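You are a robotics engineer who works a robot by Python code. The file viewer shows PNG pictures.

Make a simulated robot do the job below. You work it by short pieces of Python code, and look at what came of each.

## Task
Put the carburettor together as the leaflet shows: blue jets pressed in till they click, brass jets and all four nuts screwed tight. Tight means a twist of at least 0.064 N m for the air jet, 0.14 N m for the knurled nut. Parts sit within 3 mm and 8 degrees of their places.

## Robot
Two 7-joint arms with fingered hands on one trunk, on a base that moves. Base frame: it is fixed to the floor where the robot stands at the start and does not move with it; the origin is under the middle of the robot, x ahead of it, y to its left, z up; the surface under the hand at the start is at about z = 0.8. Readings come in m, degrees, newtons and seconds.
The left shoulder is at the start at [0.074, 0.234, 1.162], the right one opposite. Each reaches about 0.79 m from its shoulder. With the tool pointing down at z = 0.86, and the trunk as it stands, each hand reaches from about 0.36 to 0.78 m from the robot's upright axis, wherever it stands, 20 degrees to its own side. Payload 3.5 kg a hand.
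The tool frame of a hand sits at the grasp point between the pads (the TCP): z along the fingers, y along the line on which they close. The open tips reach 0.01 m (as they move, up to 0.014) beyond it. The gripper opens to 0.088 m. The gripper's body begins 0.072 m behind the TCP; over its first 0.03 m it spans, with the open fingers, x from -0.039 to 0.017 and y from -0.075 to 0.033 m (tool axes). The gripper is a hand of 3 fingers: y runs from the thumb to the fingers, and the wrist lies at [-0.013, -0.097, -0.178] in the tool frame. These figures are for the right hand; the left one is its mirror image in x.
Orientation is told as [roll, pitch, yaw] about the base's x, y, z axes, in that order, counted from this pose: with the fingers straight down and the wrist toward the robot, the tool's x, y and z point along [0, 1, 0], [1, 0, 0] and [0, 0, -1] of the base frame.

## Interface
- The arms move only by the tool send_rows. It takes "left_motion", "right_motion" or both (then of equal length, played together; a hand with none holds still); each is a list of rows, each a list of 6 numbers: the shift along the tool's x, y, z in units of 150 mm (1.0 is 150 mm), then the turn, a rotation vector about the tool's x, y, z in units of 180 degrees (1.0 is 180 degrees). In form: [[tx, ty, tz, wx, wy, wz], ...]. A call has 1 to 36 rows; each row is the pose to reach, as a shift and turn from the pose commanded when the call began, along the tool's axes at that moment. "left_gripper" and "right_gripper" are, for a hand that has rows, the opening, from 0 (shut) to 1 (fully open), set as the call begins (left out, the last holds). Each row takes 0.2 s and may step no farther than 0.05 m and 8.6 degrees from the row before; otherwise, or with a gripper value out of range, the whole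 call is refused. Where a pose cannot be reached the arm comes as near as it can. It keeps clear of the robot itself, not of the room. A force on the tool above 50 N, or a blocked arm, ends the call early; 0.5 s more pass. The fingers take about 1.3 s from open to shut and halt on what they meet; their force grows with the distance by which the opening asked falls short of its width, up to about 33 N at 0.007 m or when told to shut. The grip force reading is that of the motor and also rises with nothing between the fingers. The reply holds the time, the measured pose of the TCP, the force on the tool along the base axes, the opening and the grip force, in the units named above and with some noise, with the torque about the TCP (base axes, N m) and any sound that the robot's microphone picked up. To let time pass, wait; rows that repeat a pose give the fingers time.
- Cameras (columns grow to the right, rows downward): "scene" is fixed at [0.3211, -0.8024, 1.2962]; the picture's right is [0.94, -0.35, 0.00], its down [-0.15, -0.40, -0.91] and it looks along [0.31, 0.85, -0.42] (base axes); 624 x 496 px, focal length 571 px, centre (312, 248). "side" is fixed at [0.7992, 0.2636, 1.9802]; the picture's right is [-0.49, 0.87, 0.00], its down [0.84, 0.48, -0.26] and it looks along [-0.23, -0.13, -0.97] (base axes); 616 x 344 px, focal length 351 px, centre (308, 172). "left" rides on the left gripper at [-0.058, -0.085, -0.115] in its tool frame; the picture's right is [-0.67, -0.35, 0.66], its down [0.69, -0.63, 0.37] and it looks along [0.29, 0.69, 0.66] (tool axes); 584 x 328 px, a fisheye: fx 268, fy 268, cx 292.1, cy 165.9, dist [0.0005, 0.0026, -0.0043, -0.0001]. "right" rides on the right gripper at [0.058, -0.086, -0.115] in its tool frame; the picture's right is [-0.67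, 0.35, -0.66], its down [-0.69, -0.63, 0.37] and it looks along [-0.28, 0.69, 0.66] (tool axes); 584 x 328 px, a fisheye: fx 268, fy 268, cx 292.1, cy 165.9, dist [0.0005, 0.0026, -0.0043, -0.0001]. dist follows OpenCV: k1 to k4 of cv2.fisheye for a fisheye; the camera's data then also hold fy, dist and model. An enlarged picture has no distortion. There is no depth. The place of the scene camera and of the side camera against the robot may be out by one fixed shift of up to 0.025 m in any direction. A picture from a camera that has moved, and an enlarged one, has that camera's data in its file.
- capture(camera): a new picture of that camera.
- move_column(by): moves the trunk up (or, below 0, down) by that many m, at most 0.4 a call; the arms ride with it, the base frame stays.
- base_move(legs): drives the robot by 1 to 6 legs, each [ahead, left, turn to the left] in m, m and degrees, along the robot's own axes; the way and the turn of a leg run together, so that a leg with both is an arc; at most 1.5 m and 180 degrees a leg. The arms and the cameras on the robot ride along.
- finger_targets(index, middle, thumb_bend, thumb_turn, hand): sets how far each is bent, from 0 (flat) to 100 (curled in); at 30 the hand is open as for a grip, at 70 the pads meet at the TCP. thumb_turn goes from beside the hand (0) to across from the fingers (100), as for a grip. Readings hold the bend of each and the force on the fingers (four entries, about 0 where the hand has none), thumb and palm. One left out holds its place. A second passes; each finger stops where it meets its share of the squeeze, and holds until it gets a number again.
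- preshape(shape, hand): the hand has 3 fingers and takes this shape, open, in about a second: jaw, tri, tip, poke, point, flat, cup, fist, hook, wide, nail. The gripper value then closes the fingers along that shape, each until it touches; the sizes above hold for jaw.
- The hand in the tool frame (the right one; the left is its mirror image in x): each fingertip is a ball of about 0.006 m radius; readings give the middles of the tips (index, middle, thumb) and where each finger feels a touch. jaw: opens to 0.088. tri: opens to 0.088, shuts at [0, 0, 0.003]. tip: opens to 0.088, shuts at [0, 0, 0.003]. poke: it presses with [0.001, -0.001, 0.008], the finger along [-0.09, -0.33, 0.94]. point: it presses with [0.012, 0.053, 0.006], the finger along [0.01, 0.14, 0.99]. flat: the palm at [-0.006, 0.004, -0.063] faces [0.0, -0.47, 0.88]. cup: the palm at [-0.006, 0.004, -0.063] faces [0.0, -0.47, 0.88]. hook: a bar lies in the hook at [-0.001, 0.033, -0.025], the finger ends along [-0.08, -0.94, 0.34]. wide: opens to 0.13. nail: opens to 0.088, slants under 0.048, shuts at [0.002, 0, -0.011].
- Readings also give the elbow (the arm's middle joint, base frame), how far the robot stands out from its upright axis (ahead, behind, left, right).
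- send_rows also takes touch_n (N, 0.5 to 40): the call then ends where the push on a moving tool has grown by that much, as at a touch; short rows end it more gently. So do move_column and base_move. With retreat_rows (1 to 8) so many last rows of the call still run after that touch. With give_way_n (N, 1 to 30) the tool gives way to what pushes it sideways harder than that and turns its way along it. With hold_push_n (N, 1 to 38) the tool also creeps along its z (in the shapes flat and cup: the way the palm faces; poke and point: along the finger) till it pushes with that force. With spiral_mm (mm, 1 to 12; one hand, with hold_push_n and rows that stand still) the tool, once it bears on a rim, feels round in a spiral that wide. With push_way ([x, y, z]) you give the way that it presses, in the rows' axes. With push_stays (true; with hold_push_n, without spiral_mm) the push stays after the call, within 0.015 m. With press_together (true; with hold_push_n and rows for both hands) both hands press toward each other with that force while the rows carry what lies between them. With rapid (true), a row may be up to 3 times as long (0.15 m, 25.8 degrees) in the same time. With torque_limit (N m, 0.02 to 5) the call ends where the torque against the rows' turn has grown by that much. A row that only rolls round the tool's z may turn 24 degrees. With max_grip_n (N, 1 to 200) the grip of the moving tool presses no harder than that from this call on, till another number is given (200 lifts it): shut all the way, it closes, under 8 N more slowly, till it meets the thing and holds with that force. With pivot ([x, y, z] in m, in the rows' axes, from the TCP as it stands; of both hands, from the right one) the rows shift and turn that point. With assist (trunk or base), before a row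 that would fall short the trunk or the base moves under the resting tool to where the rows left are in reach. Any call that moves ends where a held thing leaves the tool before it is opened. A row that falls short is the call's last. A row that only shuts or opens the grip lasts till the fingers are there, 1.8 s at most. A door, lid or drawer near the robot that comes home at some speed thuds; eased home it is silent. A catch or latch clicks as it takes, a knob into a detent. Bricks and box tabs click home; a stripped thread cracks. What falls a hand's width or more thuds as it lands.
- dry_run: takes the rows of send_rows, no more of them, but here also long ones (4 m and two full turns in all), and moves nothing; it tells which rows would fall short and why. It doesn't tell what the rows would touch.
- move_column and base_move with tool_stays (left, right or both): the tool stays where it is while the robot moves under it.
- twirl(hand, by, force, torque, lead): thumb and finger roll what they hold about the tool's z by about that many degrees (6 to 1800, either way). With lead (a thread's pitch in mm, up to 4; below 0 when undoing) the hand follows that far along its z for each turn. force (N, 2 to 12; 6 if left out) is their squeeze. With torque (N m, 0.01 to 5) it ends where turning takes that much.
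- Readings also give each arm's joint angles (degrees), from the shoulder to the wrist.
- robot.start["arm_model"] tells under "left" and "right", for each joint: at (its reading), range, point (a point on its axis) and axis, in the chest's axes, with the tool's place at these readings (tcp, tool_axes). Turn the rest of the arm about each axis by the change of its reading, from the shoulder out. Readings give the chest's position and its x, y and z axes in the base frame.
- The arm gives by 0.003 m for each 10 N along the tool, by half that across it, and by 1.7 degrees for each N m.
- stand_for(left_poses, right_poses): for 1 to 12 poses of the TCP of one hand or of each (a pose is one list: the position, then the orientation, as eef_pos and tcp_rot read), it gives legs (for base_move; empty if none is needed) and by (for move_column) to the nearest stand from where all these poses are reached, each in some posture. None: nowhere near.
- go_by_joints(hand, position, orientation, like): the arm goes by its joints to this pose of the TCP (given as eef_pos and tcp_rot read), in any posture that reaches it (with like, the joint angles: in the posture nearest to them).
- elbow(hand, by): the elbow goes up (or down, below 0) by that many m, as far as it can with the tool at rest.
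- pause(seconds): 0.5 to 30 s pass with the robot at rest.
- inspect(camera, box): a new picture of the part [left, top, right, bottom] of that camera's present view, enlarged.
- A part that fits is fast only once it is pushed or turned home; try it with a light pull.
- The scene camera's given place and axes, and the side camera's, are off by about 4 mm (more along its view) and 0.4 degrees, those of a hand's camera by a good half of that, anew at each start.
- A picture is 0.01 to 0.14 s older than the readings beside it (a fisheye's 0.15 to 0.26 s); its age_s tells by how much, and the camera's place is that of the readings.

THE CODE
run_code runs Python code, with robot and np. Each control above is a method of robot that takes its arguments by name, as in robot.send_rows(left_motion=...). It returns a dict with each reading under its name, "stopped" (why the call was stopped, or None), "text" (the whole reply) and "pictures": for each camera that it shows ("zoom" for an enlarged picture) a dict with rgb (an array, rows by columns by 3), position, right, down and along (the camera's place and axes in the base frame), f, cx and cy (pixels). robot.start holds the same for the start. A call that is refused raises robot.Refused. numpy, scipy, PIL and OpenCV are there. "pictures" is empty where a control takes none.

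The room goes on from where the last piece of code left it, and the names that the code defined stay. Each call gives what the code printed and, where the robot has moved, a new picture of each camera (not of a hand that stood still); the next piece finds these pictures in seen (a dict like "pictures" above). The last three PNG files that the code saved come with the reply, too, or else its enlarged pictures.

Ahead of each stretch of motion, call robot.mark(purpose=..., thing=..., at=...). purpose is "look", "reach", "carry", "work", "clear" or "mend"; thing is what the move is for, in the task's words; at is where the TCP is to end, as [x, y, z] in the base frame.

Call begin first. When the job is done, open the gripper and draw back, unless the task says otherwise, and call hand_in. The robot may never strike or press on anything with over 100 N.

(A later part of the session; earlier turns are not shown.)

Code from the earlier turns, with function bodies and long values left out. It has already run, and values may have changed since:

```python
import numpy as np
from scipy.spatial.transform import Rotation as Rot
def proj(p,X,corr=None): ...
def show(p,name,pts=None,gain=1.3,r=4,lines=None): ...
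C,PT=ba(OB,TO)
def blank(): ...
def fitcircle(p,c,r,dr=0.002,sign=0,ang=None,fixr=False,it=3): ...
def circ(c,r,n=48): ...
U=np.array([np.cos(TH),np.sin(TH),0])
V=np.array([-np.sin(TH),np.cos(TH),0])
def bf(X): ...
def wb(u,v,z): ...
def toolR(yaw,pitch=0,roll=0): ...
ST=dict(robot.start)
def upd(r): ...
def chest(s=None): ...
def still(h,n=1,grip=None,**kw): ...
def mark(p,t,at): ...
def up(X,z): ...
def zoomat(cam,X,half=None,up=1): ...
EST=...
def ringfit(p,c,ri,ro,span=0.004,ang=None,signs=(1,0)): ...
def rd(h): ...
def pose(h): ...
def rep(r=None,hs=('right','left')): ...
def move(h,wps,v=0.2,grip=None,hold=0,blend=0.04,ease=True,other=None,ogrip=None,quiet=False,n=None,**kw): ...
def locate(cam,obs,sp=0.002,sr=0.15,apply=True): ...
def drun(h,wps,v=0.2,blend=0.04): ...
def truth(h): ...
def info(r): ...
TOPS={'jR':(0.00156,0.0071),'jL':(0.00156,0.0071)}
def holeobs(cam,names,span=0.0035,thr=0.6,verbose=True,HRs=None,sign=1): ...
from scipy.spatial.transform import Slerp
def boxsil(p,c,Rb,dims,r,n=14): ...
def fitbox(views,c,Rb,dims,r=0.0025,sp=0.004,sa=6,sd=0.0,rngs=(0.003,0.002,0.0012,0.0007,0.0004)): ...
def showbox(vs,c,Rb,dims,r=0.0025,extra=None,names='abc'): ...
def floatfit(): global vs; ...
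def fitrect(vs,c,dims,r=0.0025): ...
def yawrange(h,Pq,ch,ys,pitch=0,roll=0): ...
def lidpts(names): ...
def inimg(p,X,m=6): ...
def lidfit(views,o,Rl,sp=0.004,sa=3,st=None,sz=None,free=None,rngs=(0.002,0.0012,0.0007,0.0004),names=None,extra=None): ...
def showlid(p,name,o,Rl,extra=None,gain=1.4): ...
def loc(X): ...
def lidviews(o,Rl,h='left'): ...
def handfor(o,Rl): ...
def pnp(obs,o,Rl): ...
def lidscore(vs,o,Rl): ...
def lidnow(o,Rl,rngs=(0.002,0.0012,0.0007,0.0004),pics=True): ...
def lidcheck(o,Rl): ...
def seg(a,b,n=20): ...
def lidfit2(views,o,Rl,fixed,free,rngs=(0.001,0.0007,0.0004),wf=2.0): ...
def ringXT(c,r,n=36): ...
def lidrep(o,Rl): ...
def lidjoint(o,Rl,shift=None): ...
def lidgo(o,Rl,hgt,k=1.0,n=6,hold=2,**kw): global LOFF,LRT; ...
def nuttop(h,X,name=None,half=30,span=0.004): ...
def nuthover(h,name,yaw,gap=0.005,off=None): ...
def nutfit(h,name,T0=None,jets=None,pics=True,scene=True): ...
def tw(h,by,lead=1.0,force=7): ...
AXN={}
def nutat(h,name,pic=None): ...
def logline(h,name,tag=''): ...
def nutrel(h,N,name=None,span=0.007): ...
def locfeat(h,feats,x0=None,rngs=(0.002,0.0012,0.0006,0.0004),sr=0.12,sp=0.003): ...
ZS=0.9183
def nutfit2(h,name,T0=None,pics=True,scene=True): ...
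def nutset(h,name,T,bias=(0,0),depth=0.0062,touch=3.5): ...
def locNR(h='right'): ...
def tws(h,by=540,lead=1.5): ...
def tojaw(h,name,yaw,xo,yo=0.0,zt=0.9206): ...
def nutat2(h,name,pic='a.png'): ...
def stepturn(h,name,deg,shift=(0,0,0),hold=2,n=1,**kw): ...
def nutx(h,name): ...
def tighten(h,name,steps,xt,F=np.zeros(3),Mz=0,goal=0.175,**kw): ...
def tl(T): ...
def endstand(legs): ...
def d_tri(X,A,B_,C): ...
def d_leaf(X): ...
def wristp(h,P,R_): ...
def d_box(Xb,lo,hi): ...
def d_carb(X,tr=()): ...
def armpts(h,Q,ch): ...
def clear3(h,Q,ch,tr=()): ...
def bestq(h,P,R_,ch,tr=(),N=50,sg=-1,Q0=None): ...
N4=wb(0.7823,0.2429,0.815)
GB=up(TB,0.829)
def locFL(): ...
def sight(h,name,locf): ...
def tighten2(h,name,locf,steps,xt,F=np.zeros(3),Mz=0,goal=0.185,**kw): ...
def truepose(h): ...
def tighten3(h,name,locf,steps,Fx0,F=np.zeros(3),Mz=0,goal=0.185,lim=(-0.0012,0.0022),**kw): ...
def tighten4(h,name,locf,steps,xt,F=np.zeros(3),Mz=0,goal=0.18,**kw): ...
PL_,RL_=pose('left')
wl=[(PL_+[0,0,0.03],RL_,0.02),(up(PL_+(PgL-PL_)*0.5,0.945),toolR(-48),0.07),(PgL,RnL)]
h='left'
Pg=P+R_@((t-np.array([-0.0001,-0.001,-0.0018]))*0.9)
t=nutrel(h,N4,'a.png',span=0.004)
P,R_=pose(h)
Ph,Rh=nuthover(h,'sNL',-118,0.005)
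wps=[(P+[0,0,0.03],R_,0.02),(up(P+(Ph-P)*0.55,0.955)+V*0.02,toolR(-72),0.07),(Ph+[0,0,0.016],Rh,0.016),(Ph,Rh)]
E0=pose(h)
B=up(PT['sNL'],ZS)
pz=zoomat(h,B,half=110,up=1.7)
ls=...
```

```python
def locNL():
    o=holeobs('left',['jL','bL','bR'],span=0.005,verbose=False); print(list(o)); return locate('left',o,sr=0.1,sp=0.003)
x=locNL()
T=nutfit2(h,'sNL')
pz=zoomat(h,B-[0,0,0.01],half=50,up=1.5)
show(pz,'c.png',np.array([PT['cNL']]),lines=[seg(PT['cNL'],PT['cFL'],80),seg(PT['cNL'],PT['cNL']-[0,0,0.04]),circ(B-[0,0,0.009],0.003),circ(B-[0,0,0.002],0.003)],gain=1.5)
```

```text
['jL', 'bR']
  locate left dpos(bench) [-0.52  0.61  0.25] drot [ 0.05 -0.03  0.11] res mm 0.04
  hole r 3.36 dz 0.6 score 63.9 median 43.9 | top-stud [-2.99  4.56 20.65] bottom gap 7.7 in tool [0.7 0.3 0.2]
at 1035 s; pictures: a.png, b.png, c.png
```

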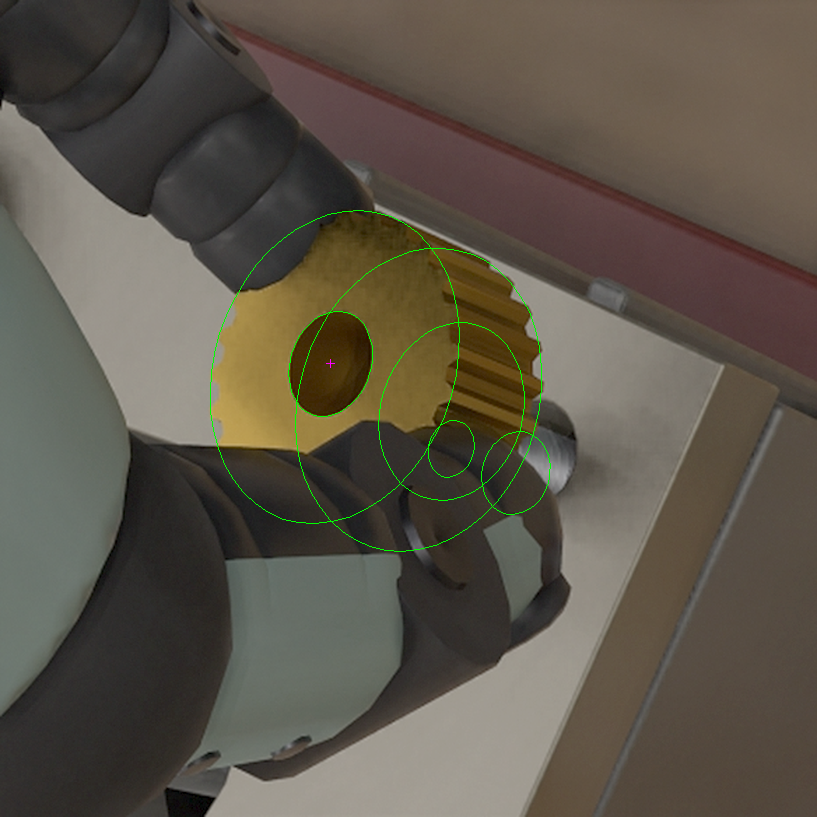

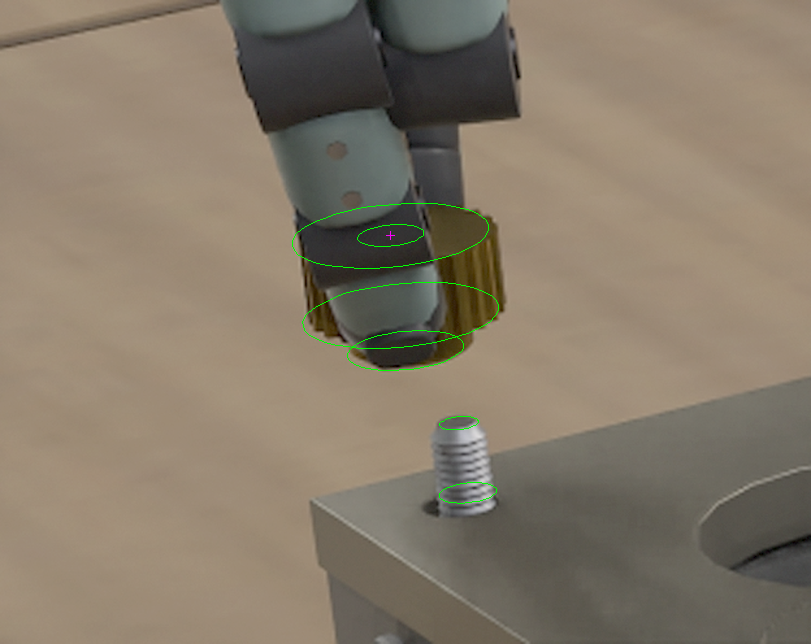

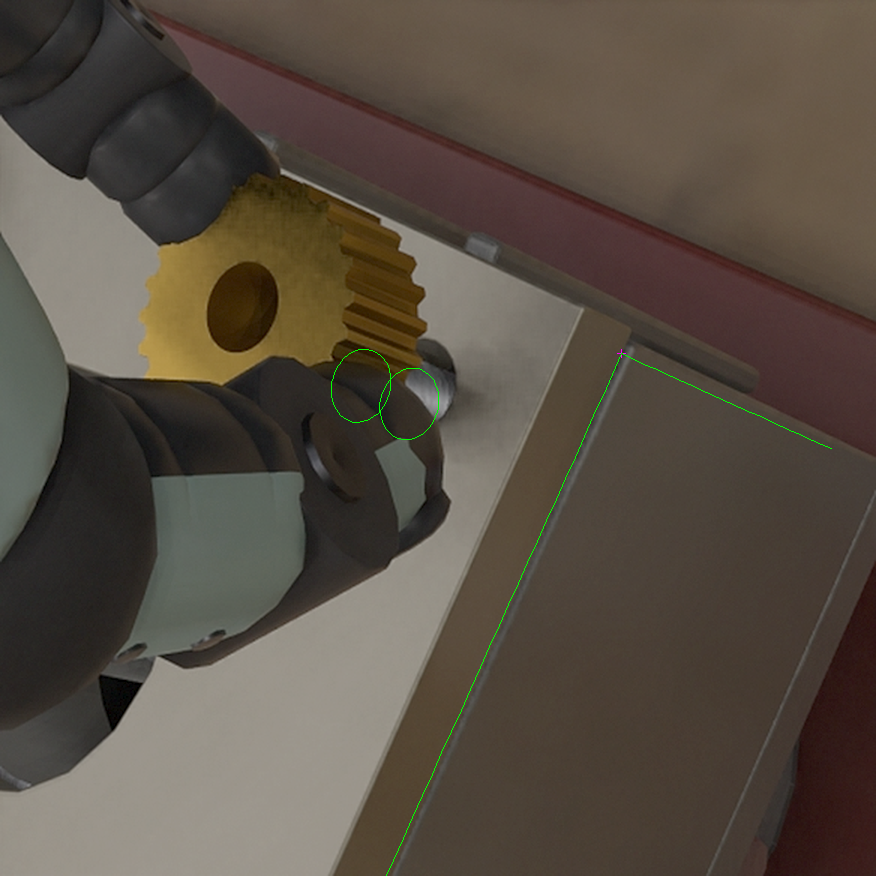

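```python
P=truth(h)+wb(0.00042,-0.0007,0); R_=pose(h)[1]; EST[h]=(P,R_); Tt=T+wb(0.00042,-0.0007,0)
Pg=P+(B-Tt)*[1,1,0]+[0,0,-0.0047]
r=move(h,[(Pg,R_)],n=4,hold=4)
def locNL():
    h='left'; o=holeobs(h,['jL','bR'],span=0.005,verbose=False); x=locate(h,o,sr=0.1,sp=0.003)
    pJ=zoomat(h,PT['jL'],half=20,up=1.2); pB=zoomat(h,PT['bL'],half=20,up=1.2); pC=zoomat(h,PT['cNL']+U*0.02,half=50,up=1.5); pR=zoomat(h,PT['bR'],half=14,up=1.2)
    e1=seg(PT['cNL']-[0,0,0.004],PT['cNL']-[0,0,0.04],25)
    return locfeat(h,[(pJ,PT['jL'],[('c',0.0071,0,0),('c',0.00156,0,0)]),(pB,PT['bL'],[('c',0.00626,0,0),('c',0.00156,0,0)]),(pR,PT['bR'],[('c',0.00156,0,0)])],rngs=(0.001,0.0006,0.0004),sr=0.1)
x=locNL(); NOFF=np.array([0.0007,0.0003,0.0002]); T=nutfit2(h,'sNL')
pz=zoomat(h,B-[0,0,0.01],half=50,up=1.5)
show(pz,'c.png',np.array([PT['cNL']]),lines=[seg(PT['cNL'],PT['cFL'],80),seg(PT['cNL'],PT['cNL']-[0,0,0.04]),circ(B-[0,0,0.009],0.003),circ(B-[0,0,0.002],0.003)],gain=1.5)
```

```text
> left_mean force: [-0.03, -0.11, -0.15]
  > left_touch: [[-0.0004, 0.0089, 0.0029], -, [0.0002, -0.0088, 0.0025]]
  > stops so far: 1
L t=1036.5 est [0.4164 0.0688 0.9345] rd-est [ 0.7  0.1 -2.3] [-0.4  0.3 -0.2] F [0.0, 0.4, -0.3] M [-0.01, 0.03, -0.01] open 0.0161 gf 8.9 ff [7.2, 0.1, 0.1, 0.1, 7.3, 0.0] q [ 74  50 -63 120 113 -70  -4] elz 1.09
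  locate left dpos(bench) [-0.72  0.18 -0.7 ] drot [ 0. -0.  0.] res mm 0.0
  located dpos [-0.66  0.42 -0.6 ] drot [-0.09  0.    0.02] inl 271 / 300
  hole r 3.38 dz -0.2 score 64.1 median 48.8 | top-stud [-0.64  0.53 15.56] bottom gap 2.6 in tool [0.7 0.2 0. ]
at 1037 s; pictures: scene, left, side, a.png, b.png, c.png
```

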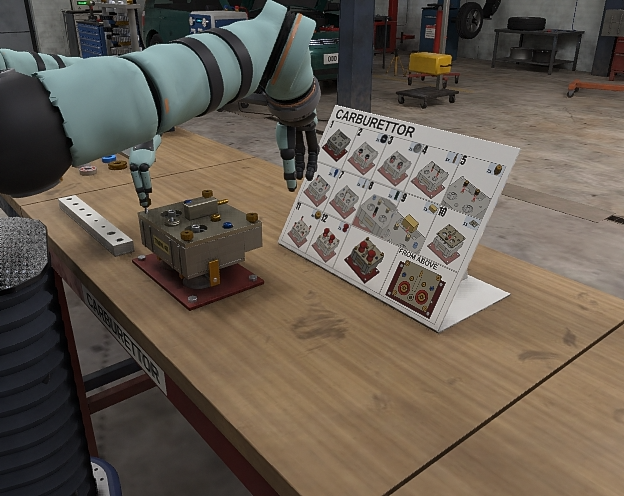

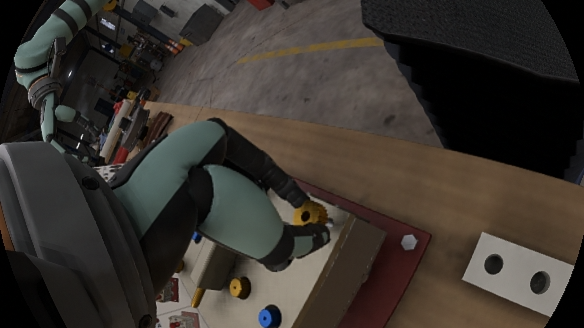

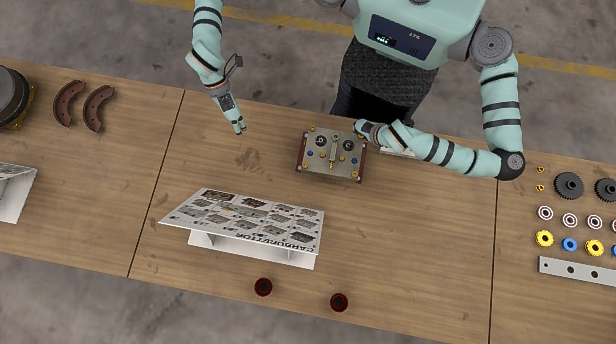

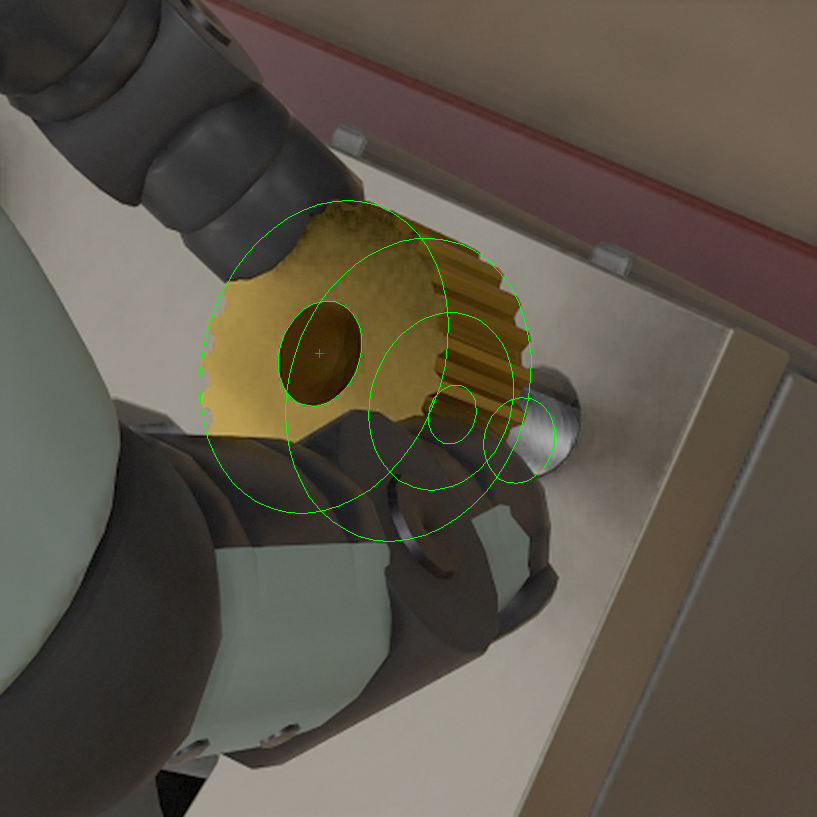

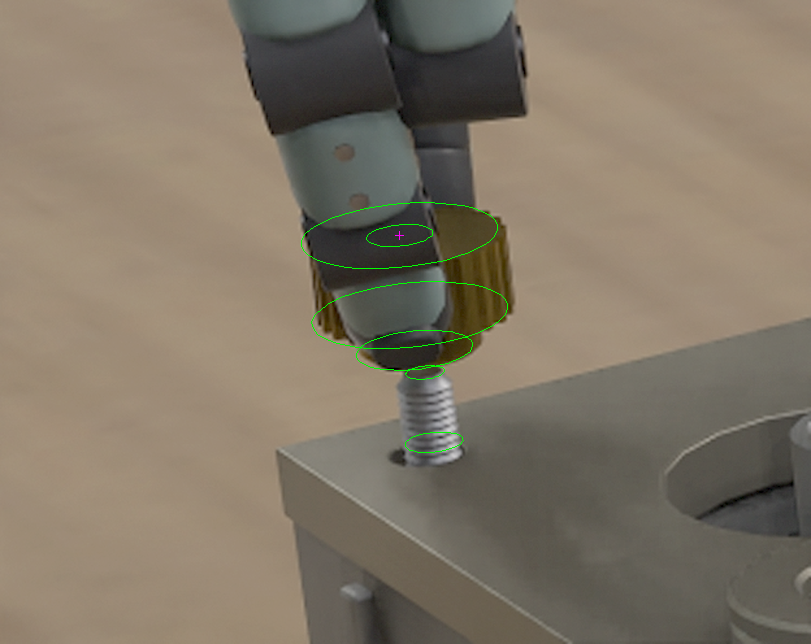

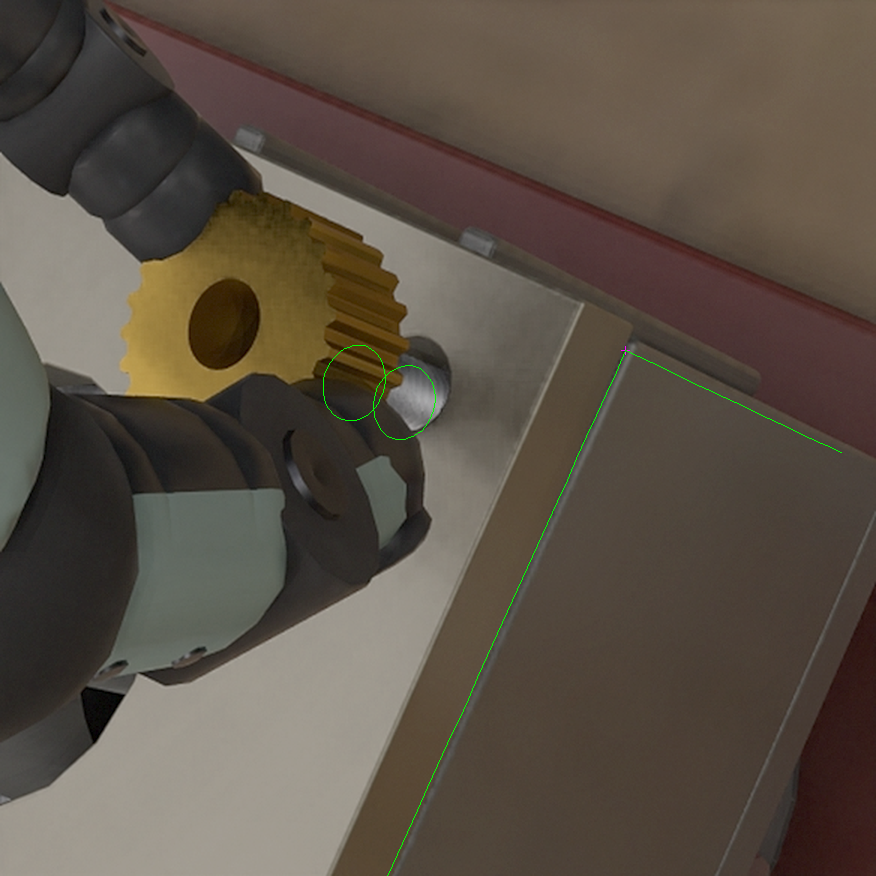

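```python
r=nutset(h,'sNL',T,bias=(-0.65,0.65),depth=0.0058)
r=upd(robot.pause(seconds=0.5)); rep(r,(h,))
x=locNL(); T=nutfit2(h,'sNL')
```

```text
> left_mean force: [-0.96, 0.78, 0.44]
  > left_touch: [[-0.0009, 0.0087, 0.0024], -, [0.0004, -0.0088, 0.0019]]
  > stops so far: 1
L t=1040.1 est [0.4157 0.0693 0.9255] rd-est [-0.5 -0.8 -1.8] [-0.4  0.3 -0.2] F [-1.5, -0.6, 0.4] M [-0.04, -0.01, -0.02] open 0.016 gf 8.6 ff [8.2, 0.0, 0.0, 0.0, 7.0, 0.0] q [ 73  49 -63 120 112 -70  -4] elz 1.09
  went down 8.5 gap was 2.6
  > left_mean force: [-1.7, -0.65, 0.37]
  > left_touch: [[0.0002, 0.0087, 0.0033], -, [0.0002, -0.0086, 0.0025]]
  > stops so far: 1
L t=1040.6 est [0.4157 0.0693 0.9255] rd-est [-0.4 -0.9 -1.8] [-0.4  0.3 -0.2] F [-1.1, -0.7, 0.2] M [0.0, -0.03, 0.02] open 0.0159 gf 9.1 ff [8.1, 0.0, 0.0, 0.0, 7.2, 0.1] q [ 73  49 -63 120 112 -70  -4] elz 1.09
  locate left dpos(bench) [ 0.06 -0.49  0.64] drot [-0.  0.  0.] res mm 0.0
  located dpos [ 0.12 -0.47  0.72] drot [-0.03 -0.02 -0.07] inl 273 / 300
  hole r 3.4 dz -0.2 score 68.7 median 49.4 | top-stud [-0.76 -0.09  7.92] bottom gap -5.1 in tool [0.6 0.6 0. ]
at 1041 s; pictures: scene, left, side, a.png, b.png
```

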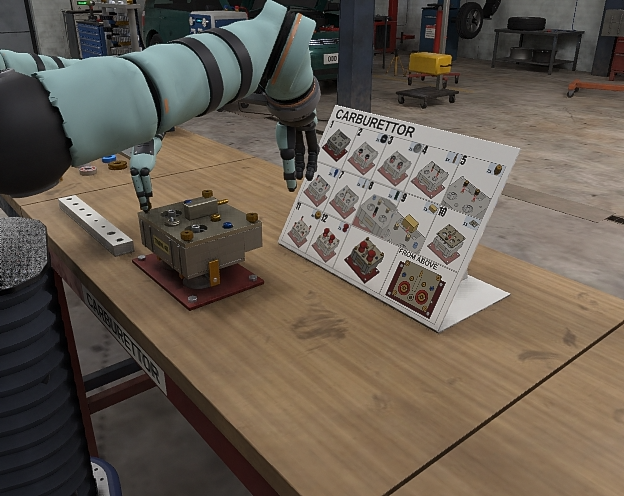

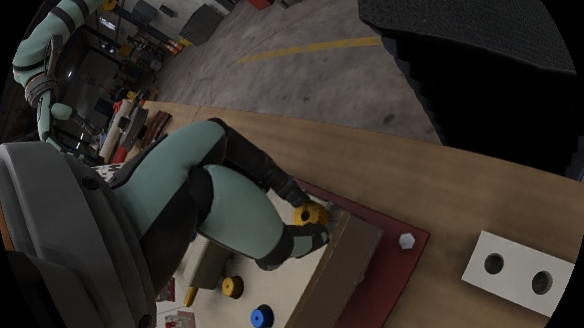

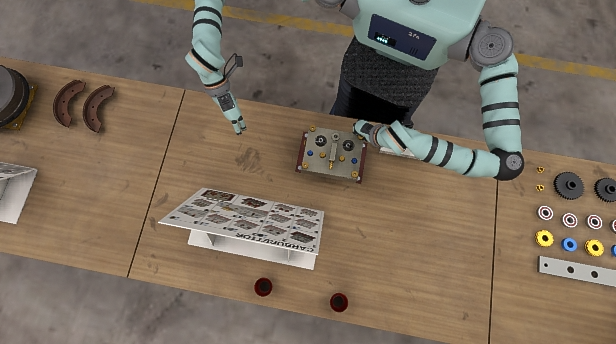

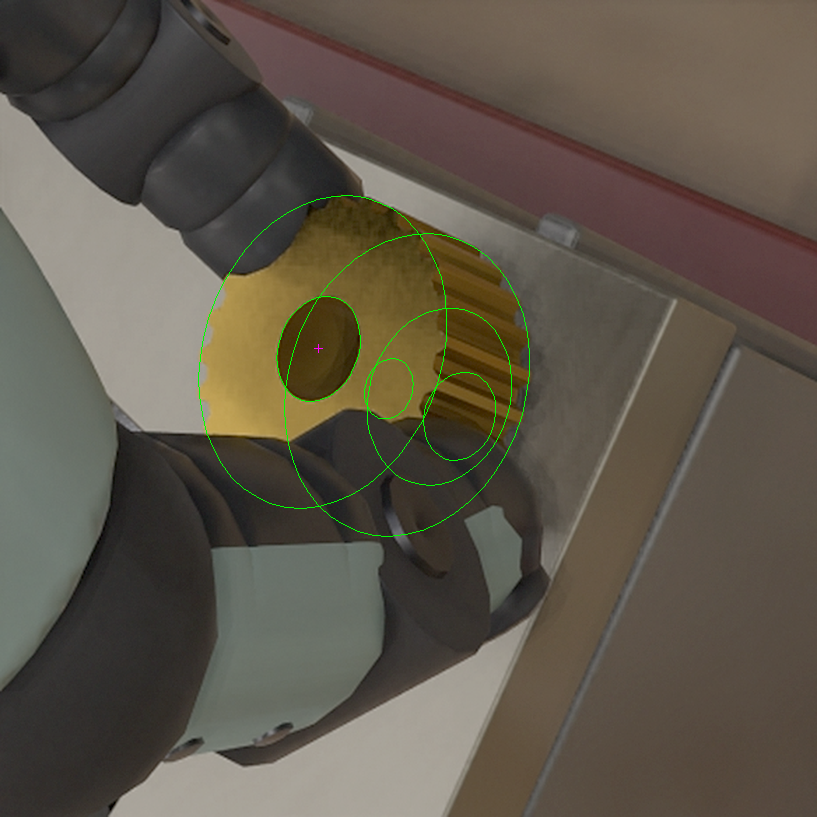

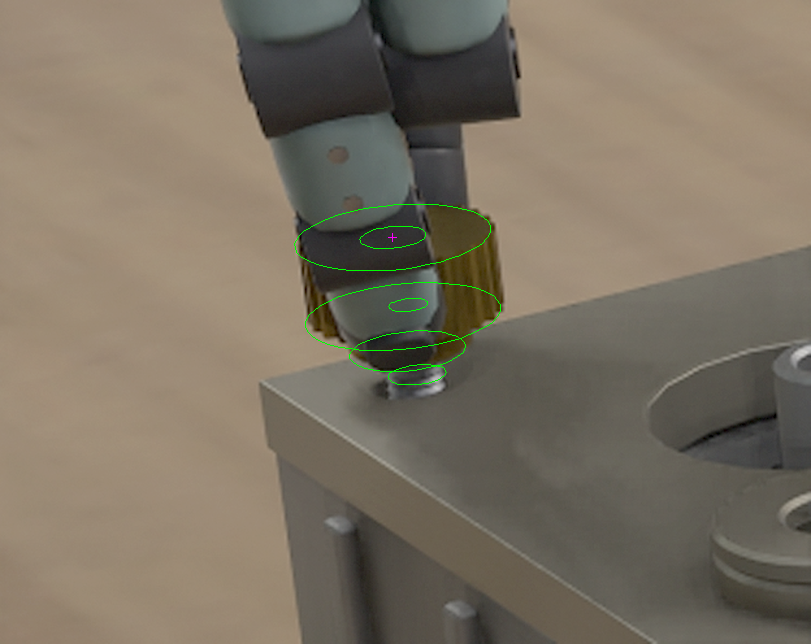

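```python
EST[h]=(truth(h),pose(h)[1]); mark('work','knurled nut 4',pose(h)[0]-[0,0,0.004])
r=tw(h,1040,lead=1.2); info(r)
x=locNL(); T=nutfit2(h,'sNL',T0=T-[0,0,0.0034])
if T[2]-ZS<0.0062:
    r=tws(h,by=540,lead=1.0)
    x=locNL(); T=nutfit2(h,'sNL',T0=up(T,0.9225))
```

```text
> stops so far: 1
  > fingers rolled: 1032.0
  > strokes: 30
L t=1099.9 est [0.4163 0.069  0.9235] rd-est [-0.5 -0.4 -2.5] [-0.4  0.3 -0.2] F [-0.3, 0.4, 0.2] M [0.0, -0.01, 0.0] open 0.025 gf 0.0 ff [0.1, 0.0, 0.0, 0.0, 0.0, 0.0] q [ 72  49 -63 120 112 -69  -4] elz 1.09
  hand moved [ 0.5  0.2 -2.7] [[-0.0025, 0.0165, 0.003], [0.0073, -0.0022, -0.043], [0.0027, -0.0182, 0.0019]]
{'stopped': None, 'time': 1099.9, 'fingers rolled': 1032.0, 'strokes': 30}
  locate left dpos(bench) [-0.81  0.04 -0.64] drot [ 0. -0.  0.] res mm 0.0
  located dpos [-0.08 -0.93 -1.46] drot [-0.1   0.   -0.03] inl 257 / 300
  hole r 3.39 dz 0.2 score 68.4 median 35.7 | top-stud [-0.77  0.02  4.32] bottom gap -8.7 in tool [-0.2 -0.  -0.6]
STOPPED: the twist at the wrist rose to the torque asked for
  > left_mean force: [0.13, 0.29, 0.06]
  > stops so far: 1
  > fingers rolled: 191.0
  > strokes: 5
  > stopped: the twist at the wrist rose to the torque asked for
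L t=1113.0 est [0.4163 0.0686 0.9219] rd-est [-0.4  0.5 -1.1] [-0.4  0.3 -0.2] F [-0.3, -0.4, -0.7] M [0.0, 0.01, -0.02] open 0.0198 gf 0.1 ff [0.0, 0.1, 0.1, 0.0, 0.0, 0.0] q [ 72  49 -63 120 112 -69  -4] elz 1.09
[ 0.1  0.5 -0.2]
  locate left dpos(bench) [ 0.03  0.03 -0.02] drot [ 0. -0. -0.] res mm 0.0
  located dpos [ 0.17  0.03 -0.04] drot [-0.1   0.   -0.03] inl 254 / 300
  hole r 3.39 dz 0.2 score 87.4 median 45.9 | top-stud [-0.74  0.17  4.  ] bottom gap -9.0 in tool [-0.2  0.4 -0.5]
at 1113 s; pictures: scene, left, side, a.png, b.png
```

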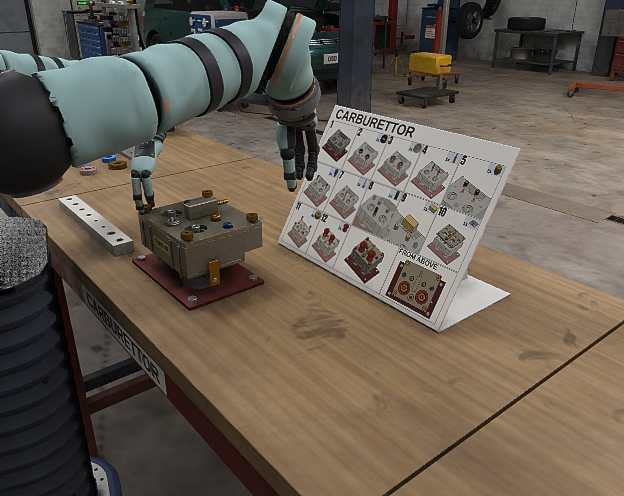

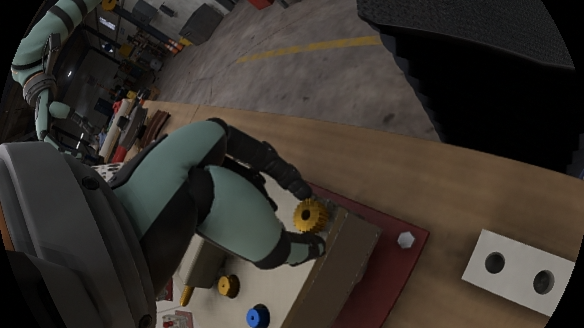

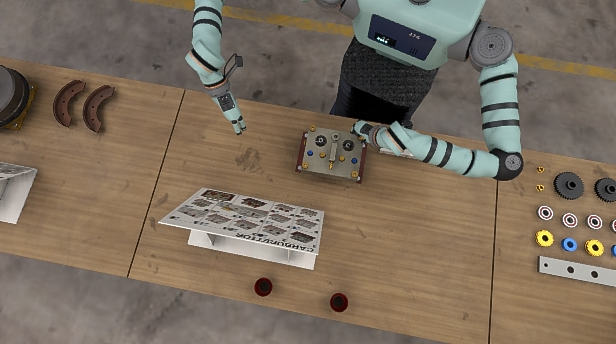

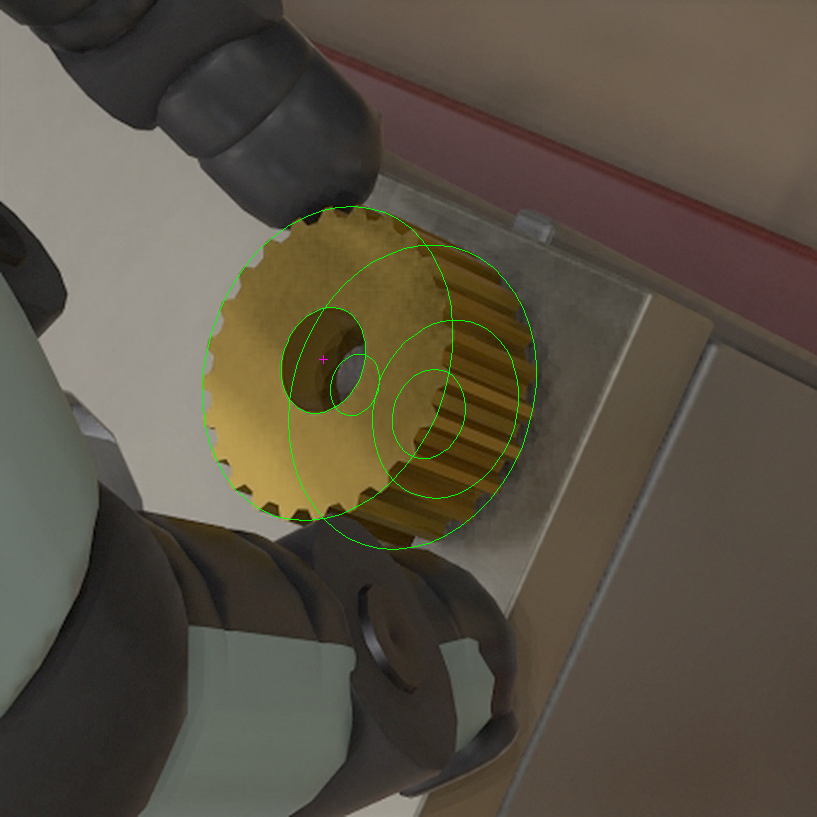

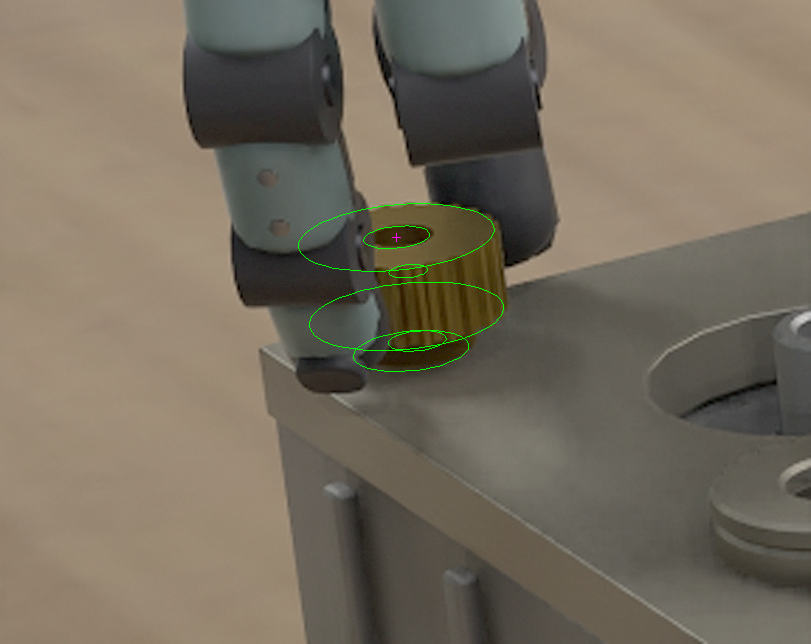

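```python
AXN['sNL']=T+wb(0.0005,-0.0004,0.0001)
EST['left']=(truth('left'),pose('left')[1]); PL_,RL_=pose('left')
RBg=toolR(25,0,-45); PBw=GB-RBg[:,2]*0.12+[0,0,0.10]; print(bf(PBw))
print(bestq('left',PBw,RBg,chest(),sg=0))
sl=Slerp([0,1],Rot.from_matrix([RL_,RBg]))
wl=[(PL_+[0,0,0.04],RL_,0.025),(wb(0.62,0.22,1.0),toolR(-45,0,-12),0.1),(PBw,RBg)]; drun('left',wl,v=0.22)
P,R_=pose('right'); RnR=toolR(100); PgR=up(AXN['sNL'],0.945)-RnR@np.array([0.0009,0,0])
wr=[(up(P+(PgR-P)*0.7,1.01),toolR(78),0.08),(PgR,RnR)]; drun('right',wr)
```

```text
[0.8896 0.1647 1.0139]
sc75 [ 96  47 -95  51  84 -32 107] lf152 tb212 cb280 mg49 el1.18
23 rows: every row is in reach
leaflet clearance 0.152 at [0.884 0.166 1.014] part 1 wrist-shoulder 0.339 0.554
12 rows: every row is in reach
leaflet clearance 0.224 at [ 0.488 -0.289  1.048] part 0 wrist-shoulder 0.357 0.426
at 1113 s; pictures: scene, side
```

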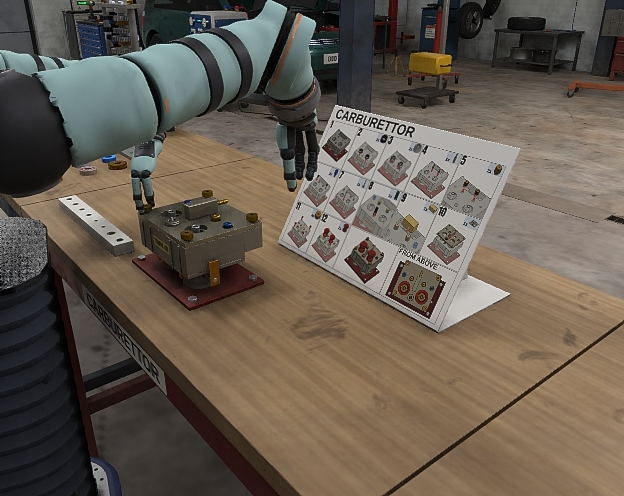

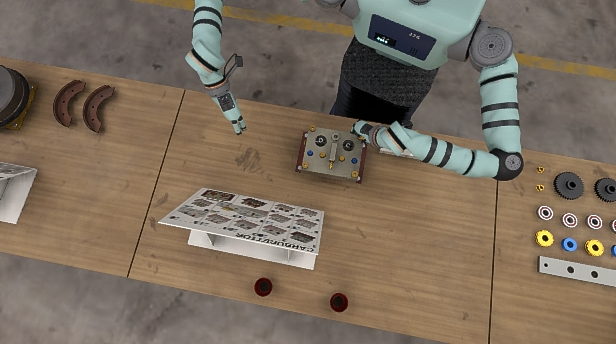

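```python
mark('reach','knurled nut 4',up(PgR,0.9206))
r=move('left',wl,v=0.22,other=wr,grip=0.04,ogrip=0.032,hold=3)
h='right'; E0=pose(h); B=AXN['sNL']
pz=zoomat(h,B,half=120,up=1.7)
ls=[circ(B,0.0034),circ(AXN['sNR'],0.0034),circ(AXN['sFL'],0.0034),circ(PT['bL'],0.00626),circ(PT['jL'],0.0071),circ(up(PT['boreL'],0.9146),0.0063),circ(up(PT['boreR'],0.9146),0.0063),seg(PT['cNL'],PT['cNR'],40)]
show(pz,'a.png',np.array([B]),lines=ls,gain=1.4)
```

```text
> left_mean force: [-0.1, 0.16, -0.02]
  > right_mean force: [0.01, 0.02, 0.03]
  > stops so far: 1
L t=1119.1 est [0.8896 0.1647 1.0139] rd-est [ 0.7 -0.9 -4.2] [-0.2 -0.1 -0.3] F [-0.2, 0.1, 0.9] M [0.03, -0.03, 0.0] open 0.0386 gf 0.0 ff [0.0, 0.0, 0.0, 0.0, 0.0, 0.1] q [ 83  45 -61  52  69 -47 102] elz 1.13
R t=1119.1 est [0.4175 0.0681 0.945 ] rd-est [-1.4  0.5  1.6] [-0.2  0.2 -0. ] F [0.4, -1.2, -0.6] M [0.0, -0.01, 0.01] open 0.0309 gf 0.1 ff [0.0, 0.1, 0.0, 0.0, 0.0, 0.0] q [ 76  41 -60 113 122 -80 -11] elz 1.08
at 1119 s; pictures: scene, right, left, side, a.png
```

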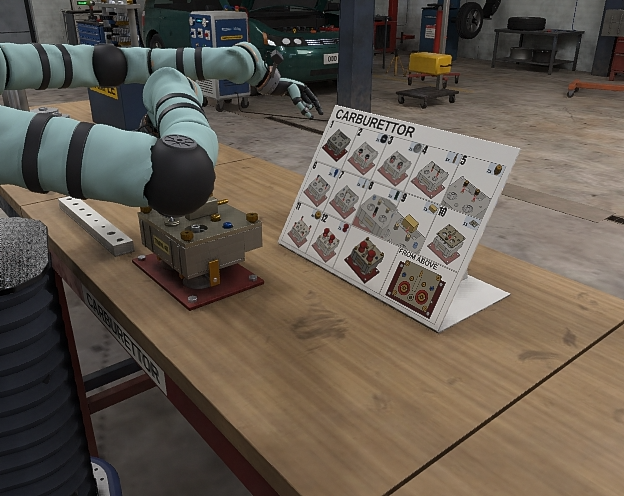

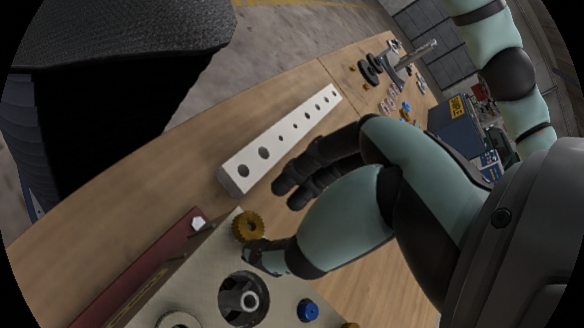

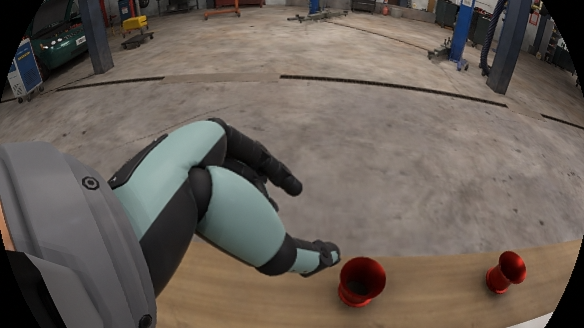

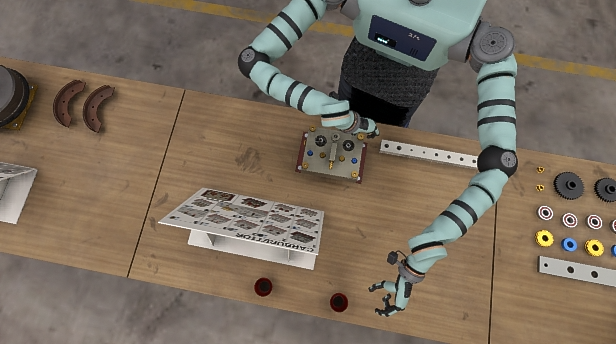

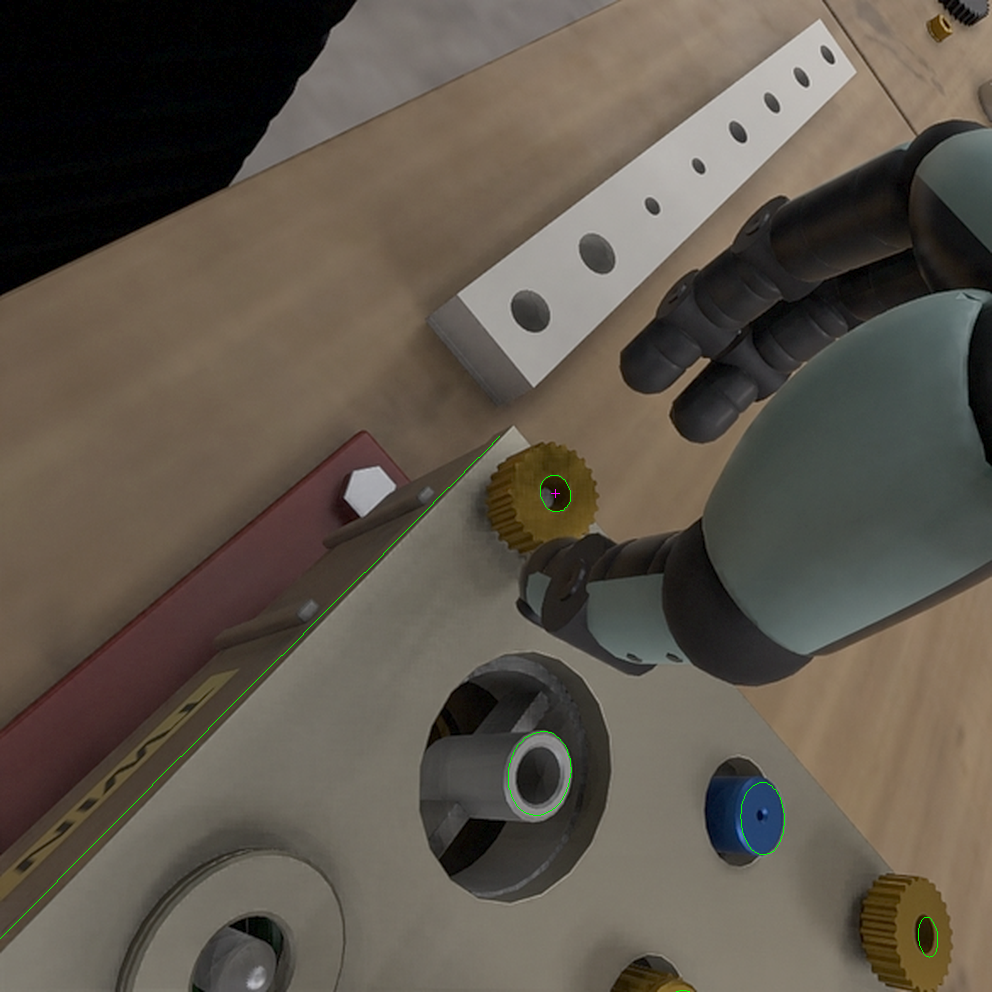

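```python
PT['nNL']=AXN['sNL']; PT['nFL']=AXN['sFL']; PT['nNR']=AXN['sNR']; PT['nFR']=AXN['sFR']; PT['vL']=up(PT['boreL'],0.9146); PT['vR']=up(PT['boreR'],0.9146)
RNG={'n':(0.0034,0.0097),'v':(0.0049,0.0063)}
def marks(h,names,span=0.004,sr=0.1,verbose=True):
    o={}; P=truth(h)
    for n in names:
        X=PT[n]
        if n in TOPS: o.update(holeobs(h,[n],span=span,verbose=False)); continue
        ri,ro=RNG[n[0]]
        try: p=zoomat(h,X,half=26,up=1.2)
        except Exception as e: continue
        if not inimg(p,np.array([X]))[0]: continue
        c_,s=ringfit(p,X,ro,ri,span=span,signs=(0,0))
        c_,r_,e=fitcircle(p,c_,ri if n[0]=='n' else ro,dr=0.0005,sign=0)
        ok=abs(r_-(ri if n[0]=='n' else ro))<0.0003 and e<0.00012
        if verbose: print('   ',n,'score',s,'d',(bf(c_-X)*1000).round(2)[:2],'r',round(r_*1000,2),'e',round(e*1000,2),ok)
        if ok: o[n]=(p,*proj(p,c_))
    if verbose: print('   used',list(o))
    return locate(h,o,sr=sr,sp=0.003)
x=marks(h,['nNL','vL','bL','nFL'])
T1=nutat2(h,'sNL'); P=truth(h); EST[h]=(P,RnR); AXN['sNL']=T1.copy()
Pg=T1-RnR@np.array([0.0009,0.0,-0.0020])
r=move(h,[(up(Pg,Pg[2]+0.012),RnR,0.006),(Pg,RnR)],n=6,hold=3)
x=marks(h,['nNL','vL','bL','nFL']); T1=nutat2(h,'sNL')
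```

```text
nNL score 1.26 d [ 0.01 -0.01] r 3.34 e 0.02 True
    vL score 1.83 d [ 0.37 -0.41] r 6.4 e 0.07 True
   used ['nNL', 'vL', 'bL']
  locate right dpos(bench) [-0.14 -0.13  0.38] drot [ 0.01 -0.08  0.14] res mm 0.79
  nut-axis [-0.02  0.08  0.  ] in tool [ 0.7  0.2 23. ]
  > right_mean force: [-0.08, 0.47, -0.12]
  > stops so far: 1
R t=1121.0 est [0.4175 0.0682 0.9204] rd-est [-0.5  1.3  0.4] [-0.2  0.2 -0. ] F [0.1, 0.2, -0.3] M [0.0, 0.0, -0.03] open 0.0309 gf 0.0 ff [0.0, 0.1, 0.0, 0.0, 0.0, 0.0] q [ 73  40 -61 112 119 -79 -13] elz 1.07
    nNL score 1.41 d [-0.17  0.34] r 3.38 e 0.01 True
    vL score 1.8 d [ 0.39 -0.21] r 6.38 e 0.05 True
   used ['nNL', 'vL', 'bL']
  locate right dpos(bench) [ 0.42  0.29 -0.68] drot [ 0.   -0.06  0.22] res mm 0.59
  nut-axis [ 0.05 -0.01  0.  ] in tool [ 1.3 -0.2 -2.7]
at 1121 s; pictures: scene, right, side, a.png
```

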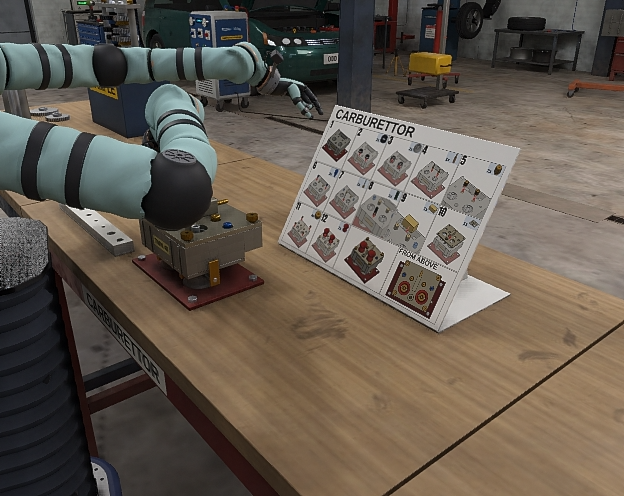

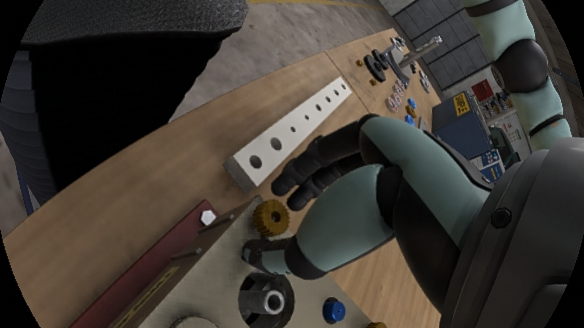

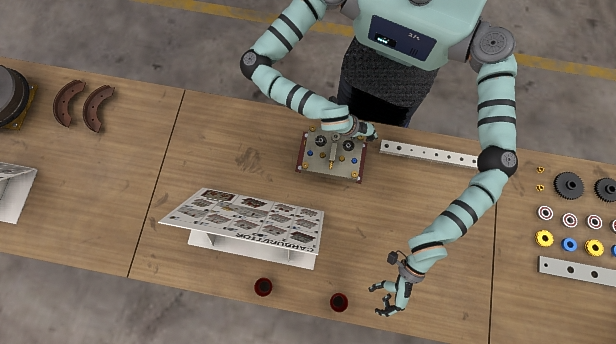

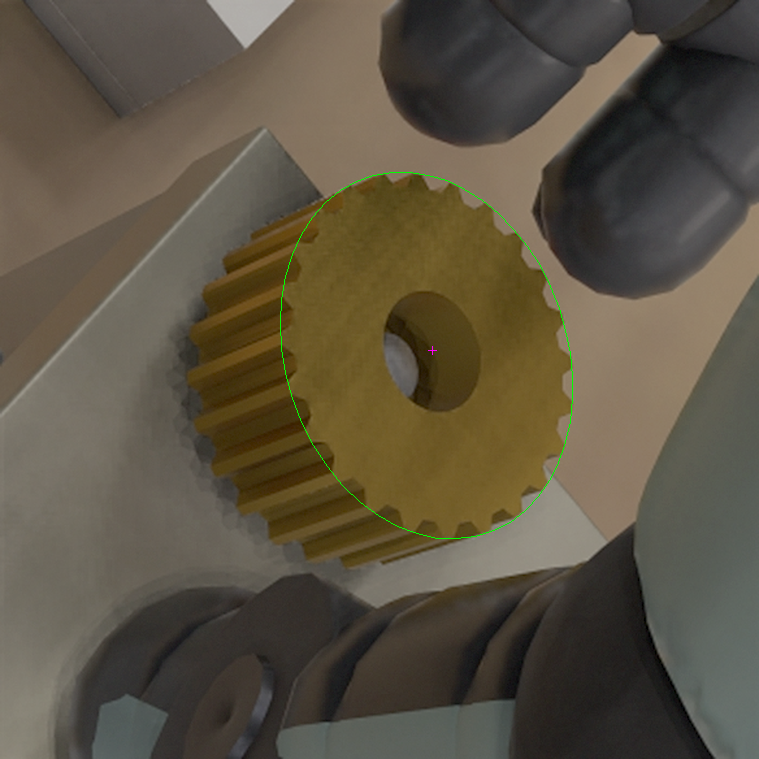

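```python
EST[h]=(truth(h),pose(h)[1]); AXN['sNL']=T1.copy()
mark('work','knurled nut 4',pose(h)[0])
r=still(h,3,grip=0.0,max_grip_n=18); F,Mz=logline(h,'sNL','shut')
xt=nutx(h,'sNL')[0]-0.0003
if abs(F[0])<3: F,Mz=tighten(h,'sNL',5,xt,F,0,goal=0.185,max_grip_n=26)
blank()
```

```text
> right_mean force: [-0.1, -0.56, 0.33]
  > right_touch: [[0.0051, 0.0088, 0.0029], [-0.007, 0.0079, 0.0022], [-0.0004, -0.0102, 0.0018]]
  > stops so far: 1
R t=1123.0 est [0.4179 0.0684 0.9197] rd-est [-0.8  0.6  1.1] [-0.2  0.2 -0. ] F [1.1, -0.4, 0.4] M [0.01, 0.0, -0.04] open 0.0121 gf 12.8 ff [6.7, 4.4, 0.0, 0.0, 11.2, 0.0] q [ 73  40 -61 112 119 -79 -13] elz 1.07
shut yaw 100.0 rdyaw 100.0 nut [ 0.7 -1.  -1.6] Ft [ 0.4 -0.4 -0.3] Mz -0.04 ff [6.7, 4.4, 11.2] tips [[6.2, 11.5], [-9.0, 10.8], [1.5, -13.3]]
 yaw 96.5 rdyaw 96.4 nut [ 1.   0.6 -2.7] Ft [ 0.6 -1.6  0.6] Mz -0.09 ff [10.6, 6.3, 17.9] tips [[7.3, 10.9], [-9.6, 10.3], [0.8, -11.8]]
 yaw 93.0 rdyaw 93.4 nut [-0.5  0.8 -1.8] Ft [ 0.3 -0.6 -0.1] Mz -0.01 ff [13.4, 9.8, 16.5] tips [[3.8, 11.9], [-9.2, 10.3], [-0.2, -12.9]]
 yaw 89.5 rdyaw 89.6 nut [-1.4 -0.9 -2.4] Ft [ 2.5 -0.5  0.1] Mz 0.13 ff [24.0, 14.3, 23.2] tips [[3.0, 11.5], [-9.0, 11.3], [0.1, -12.1]]
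 yaw 86.0 rdyaw 86.6 nut [-2.8 -0.8 -2.3] Ft [10.   1.4 -0. ] Mz 0.14 ff [22.5, 11.4, 23.3] tips [[1.5, 10.6], [-9.0, 11.3], [1.3, -12.3]]
at 1127 s; pictures: scene, right, side, z.png
```

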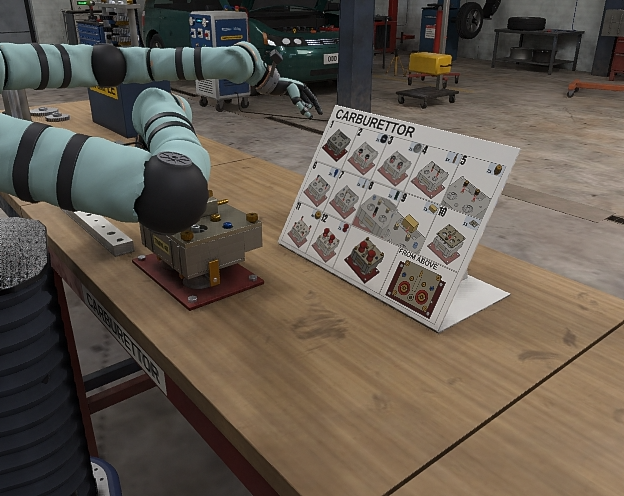

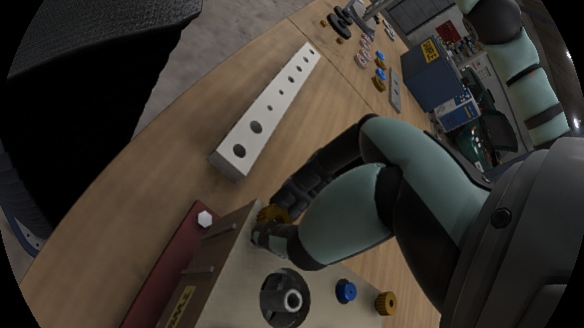

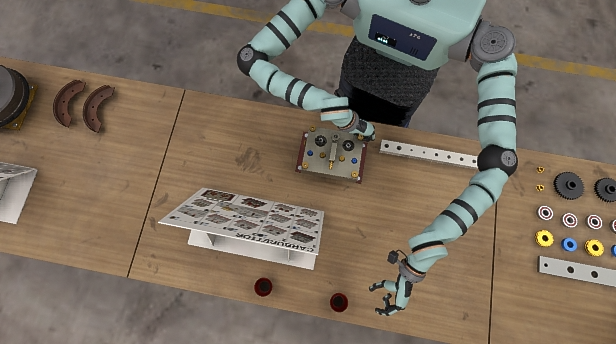

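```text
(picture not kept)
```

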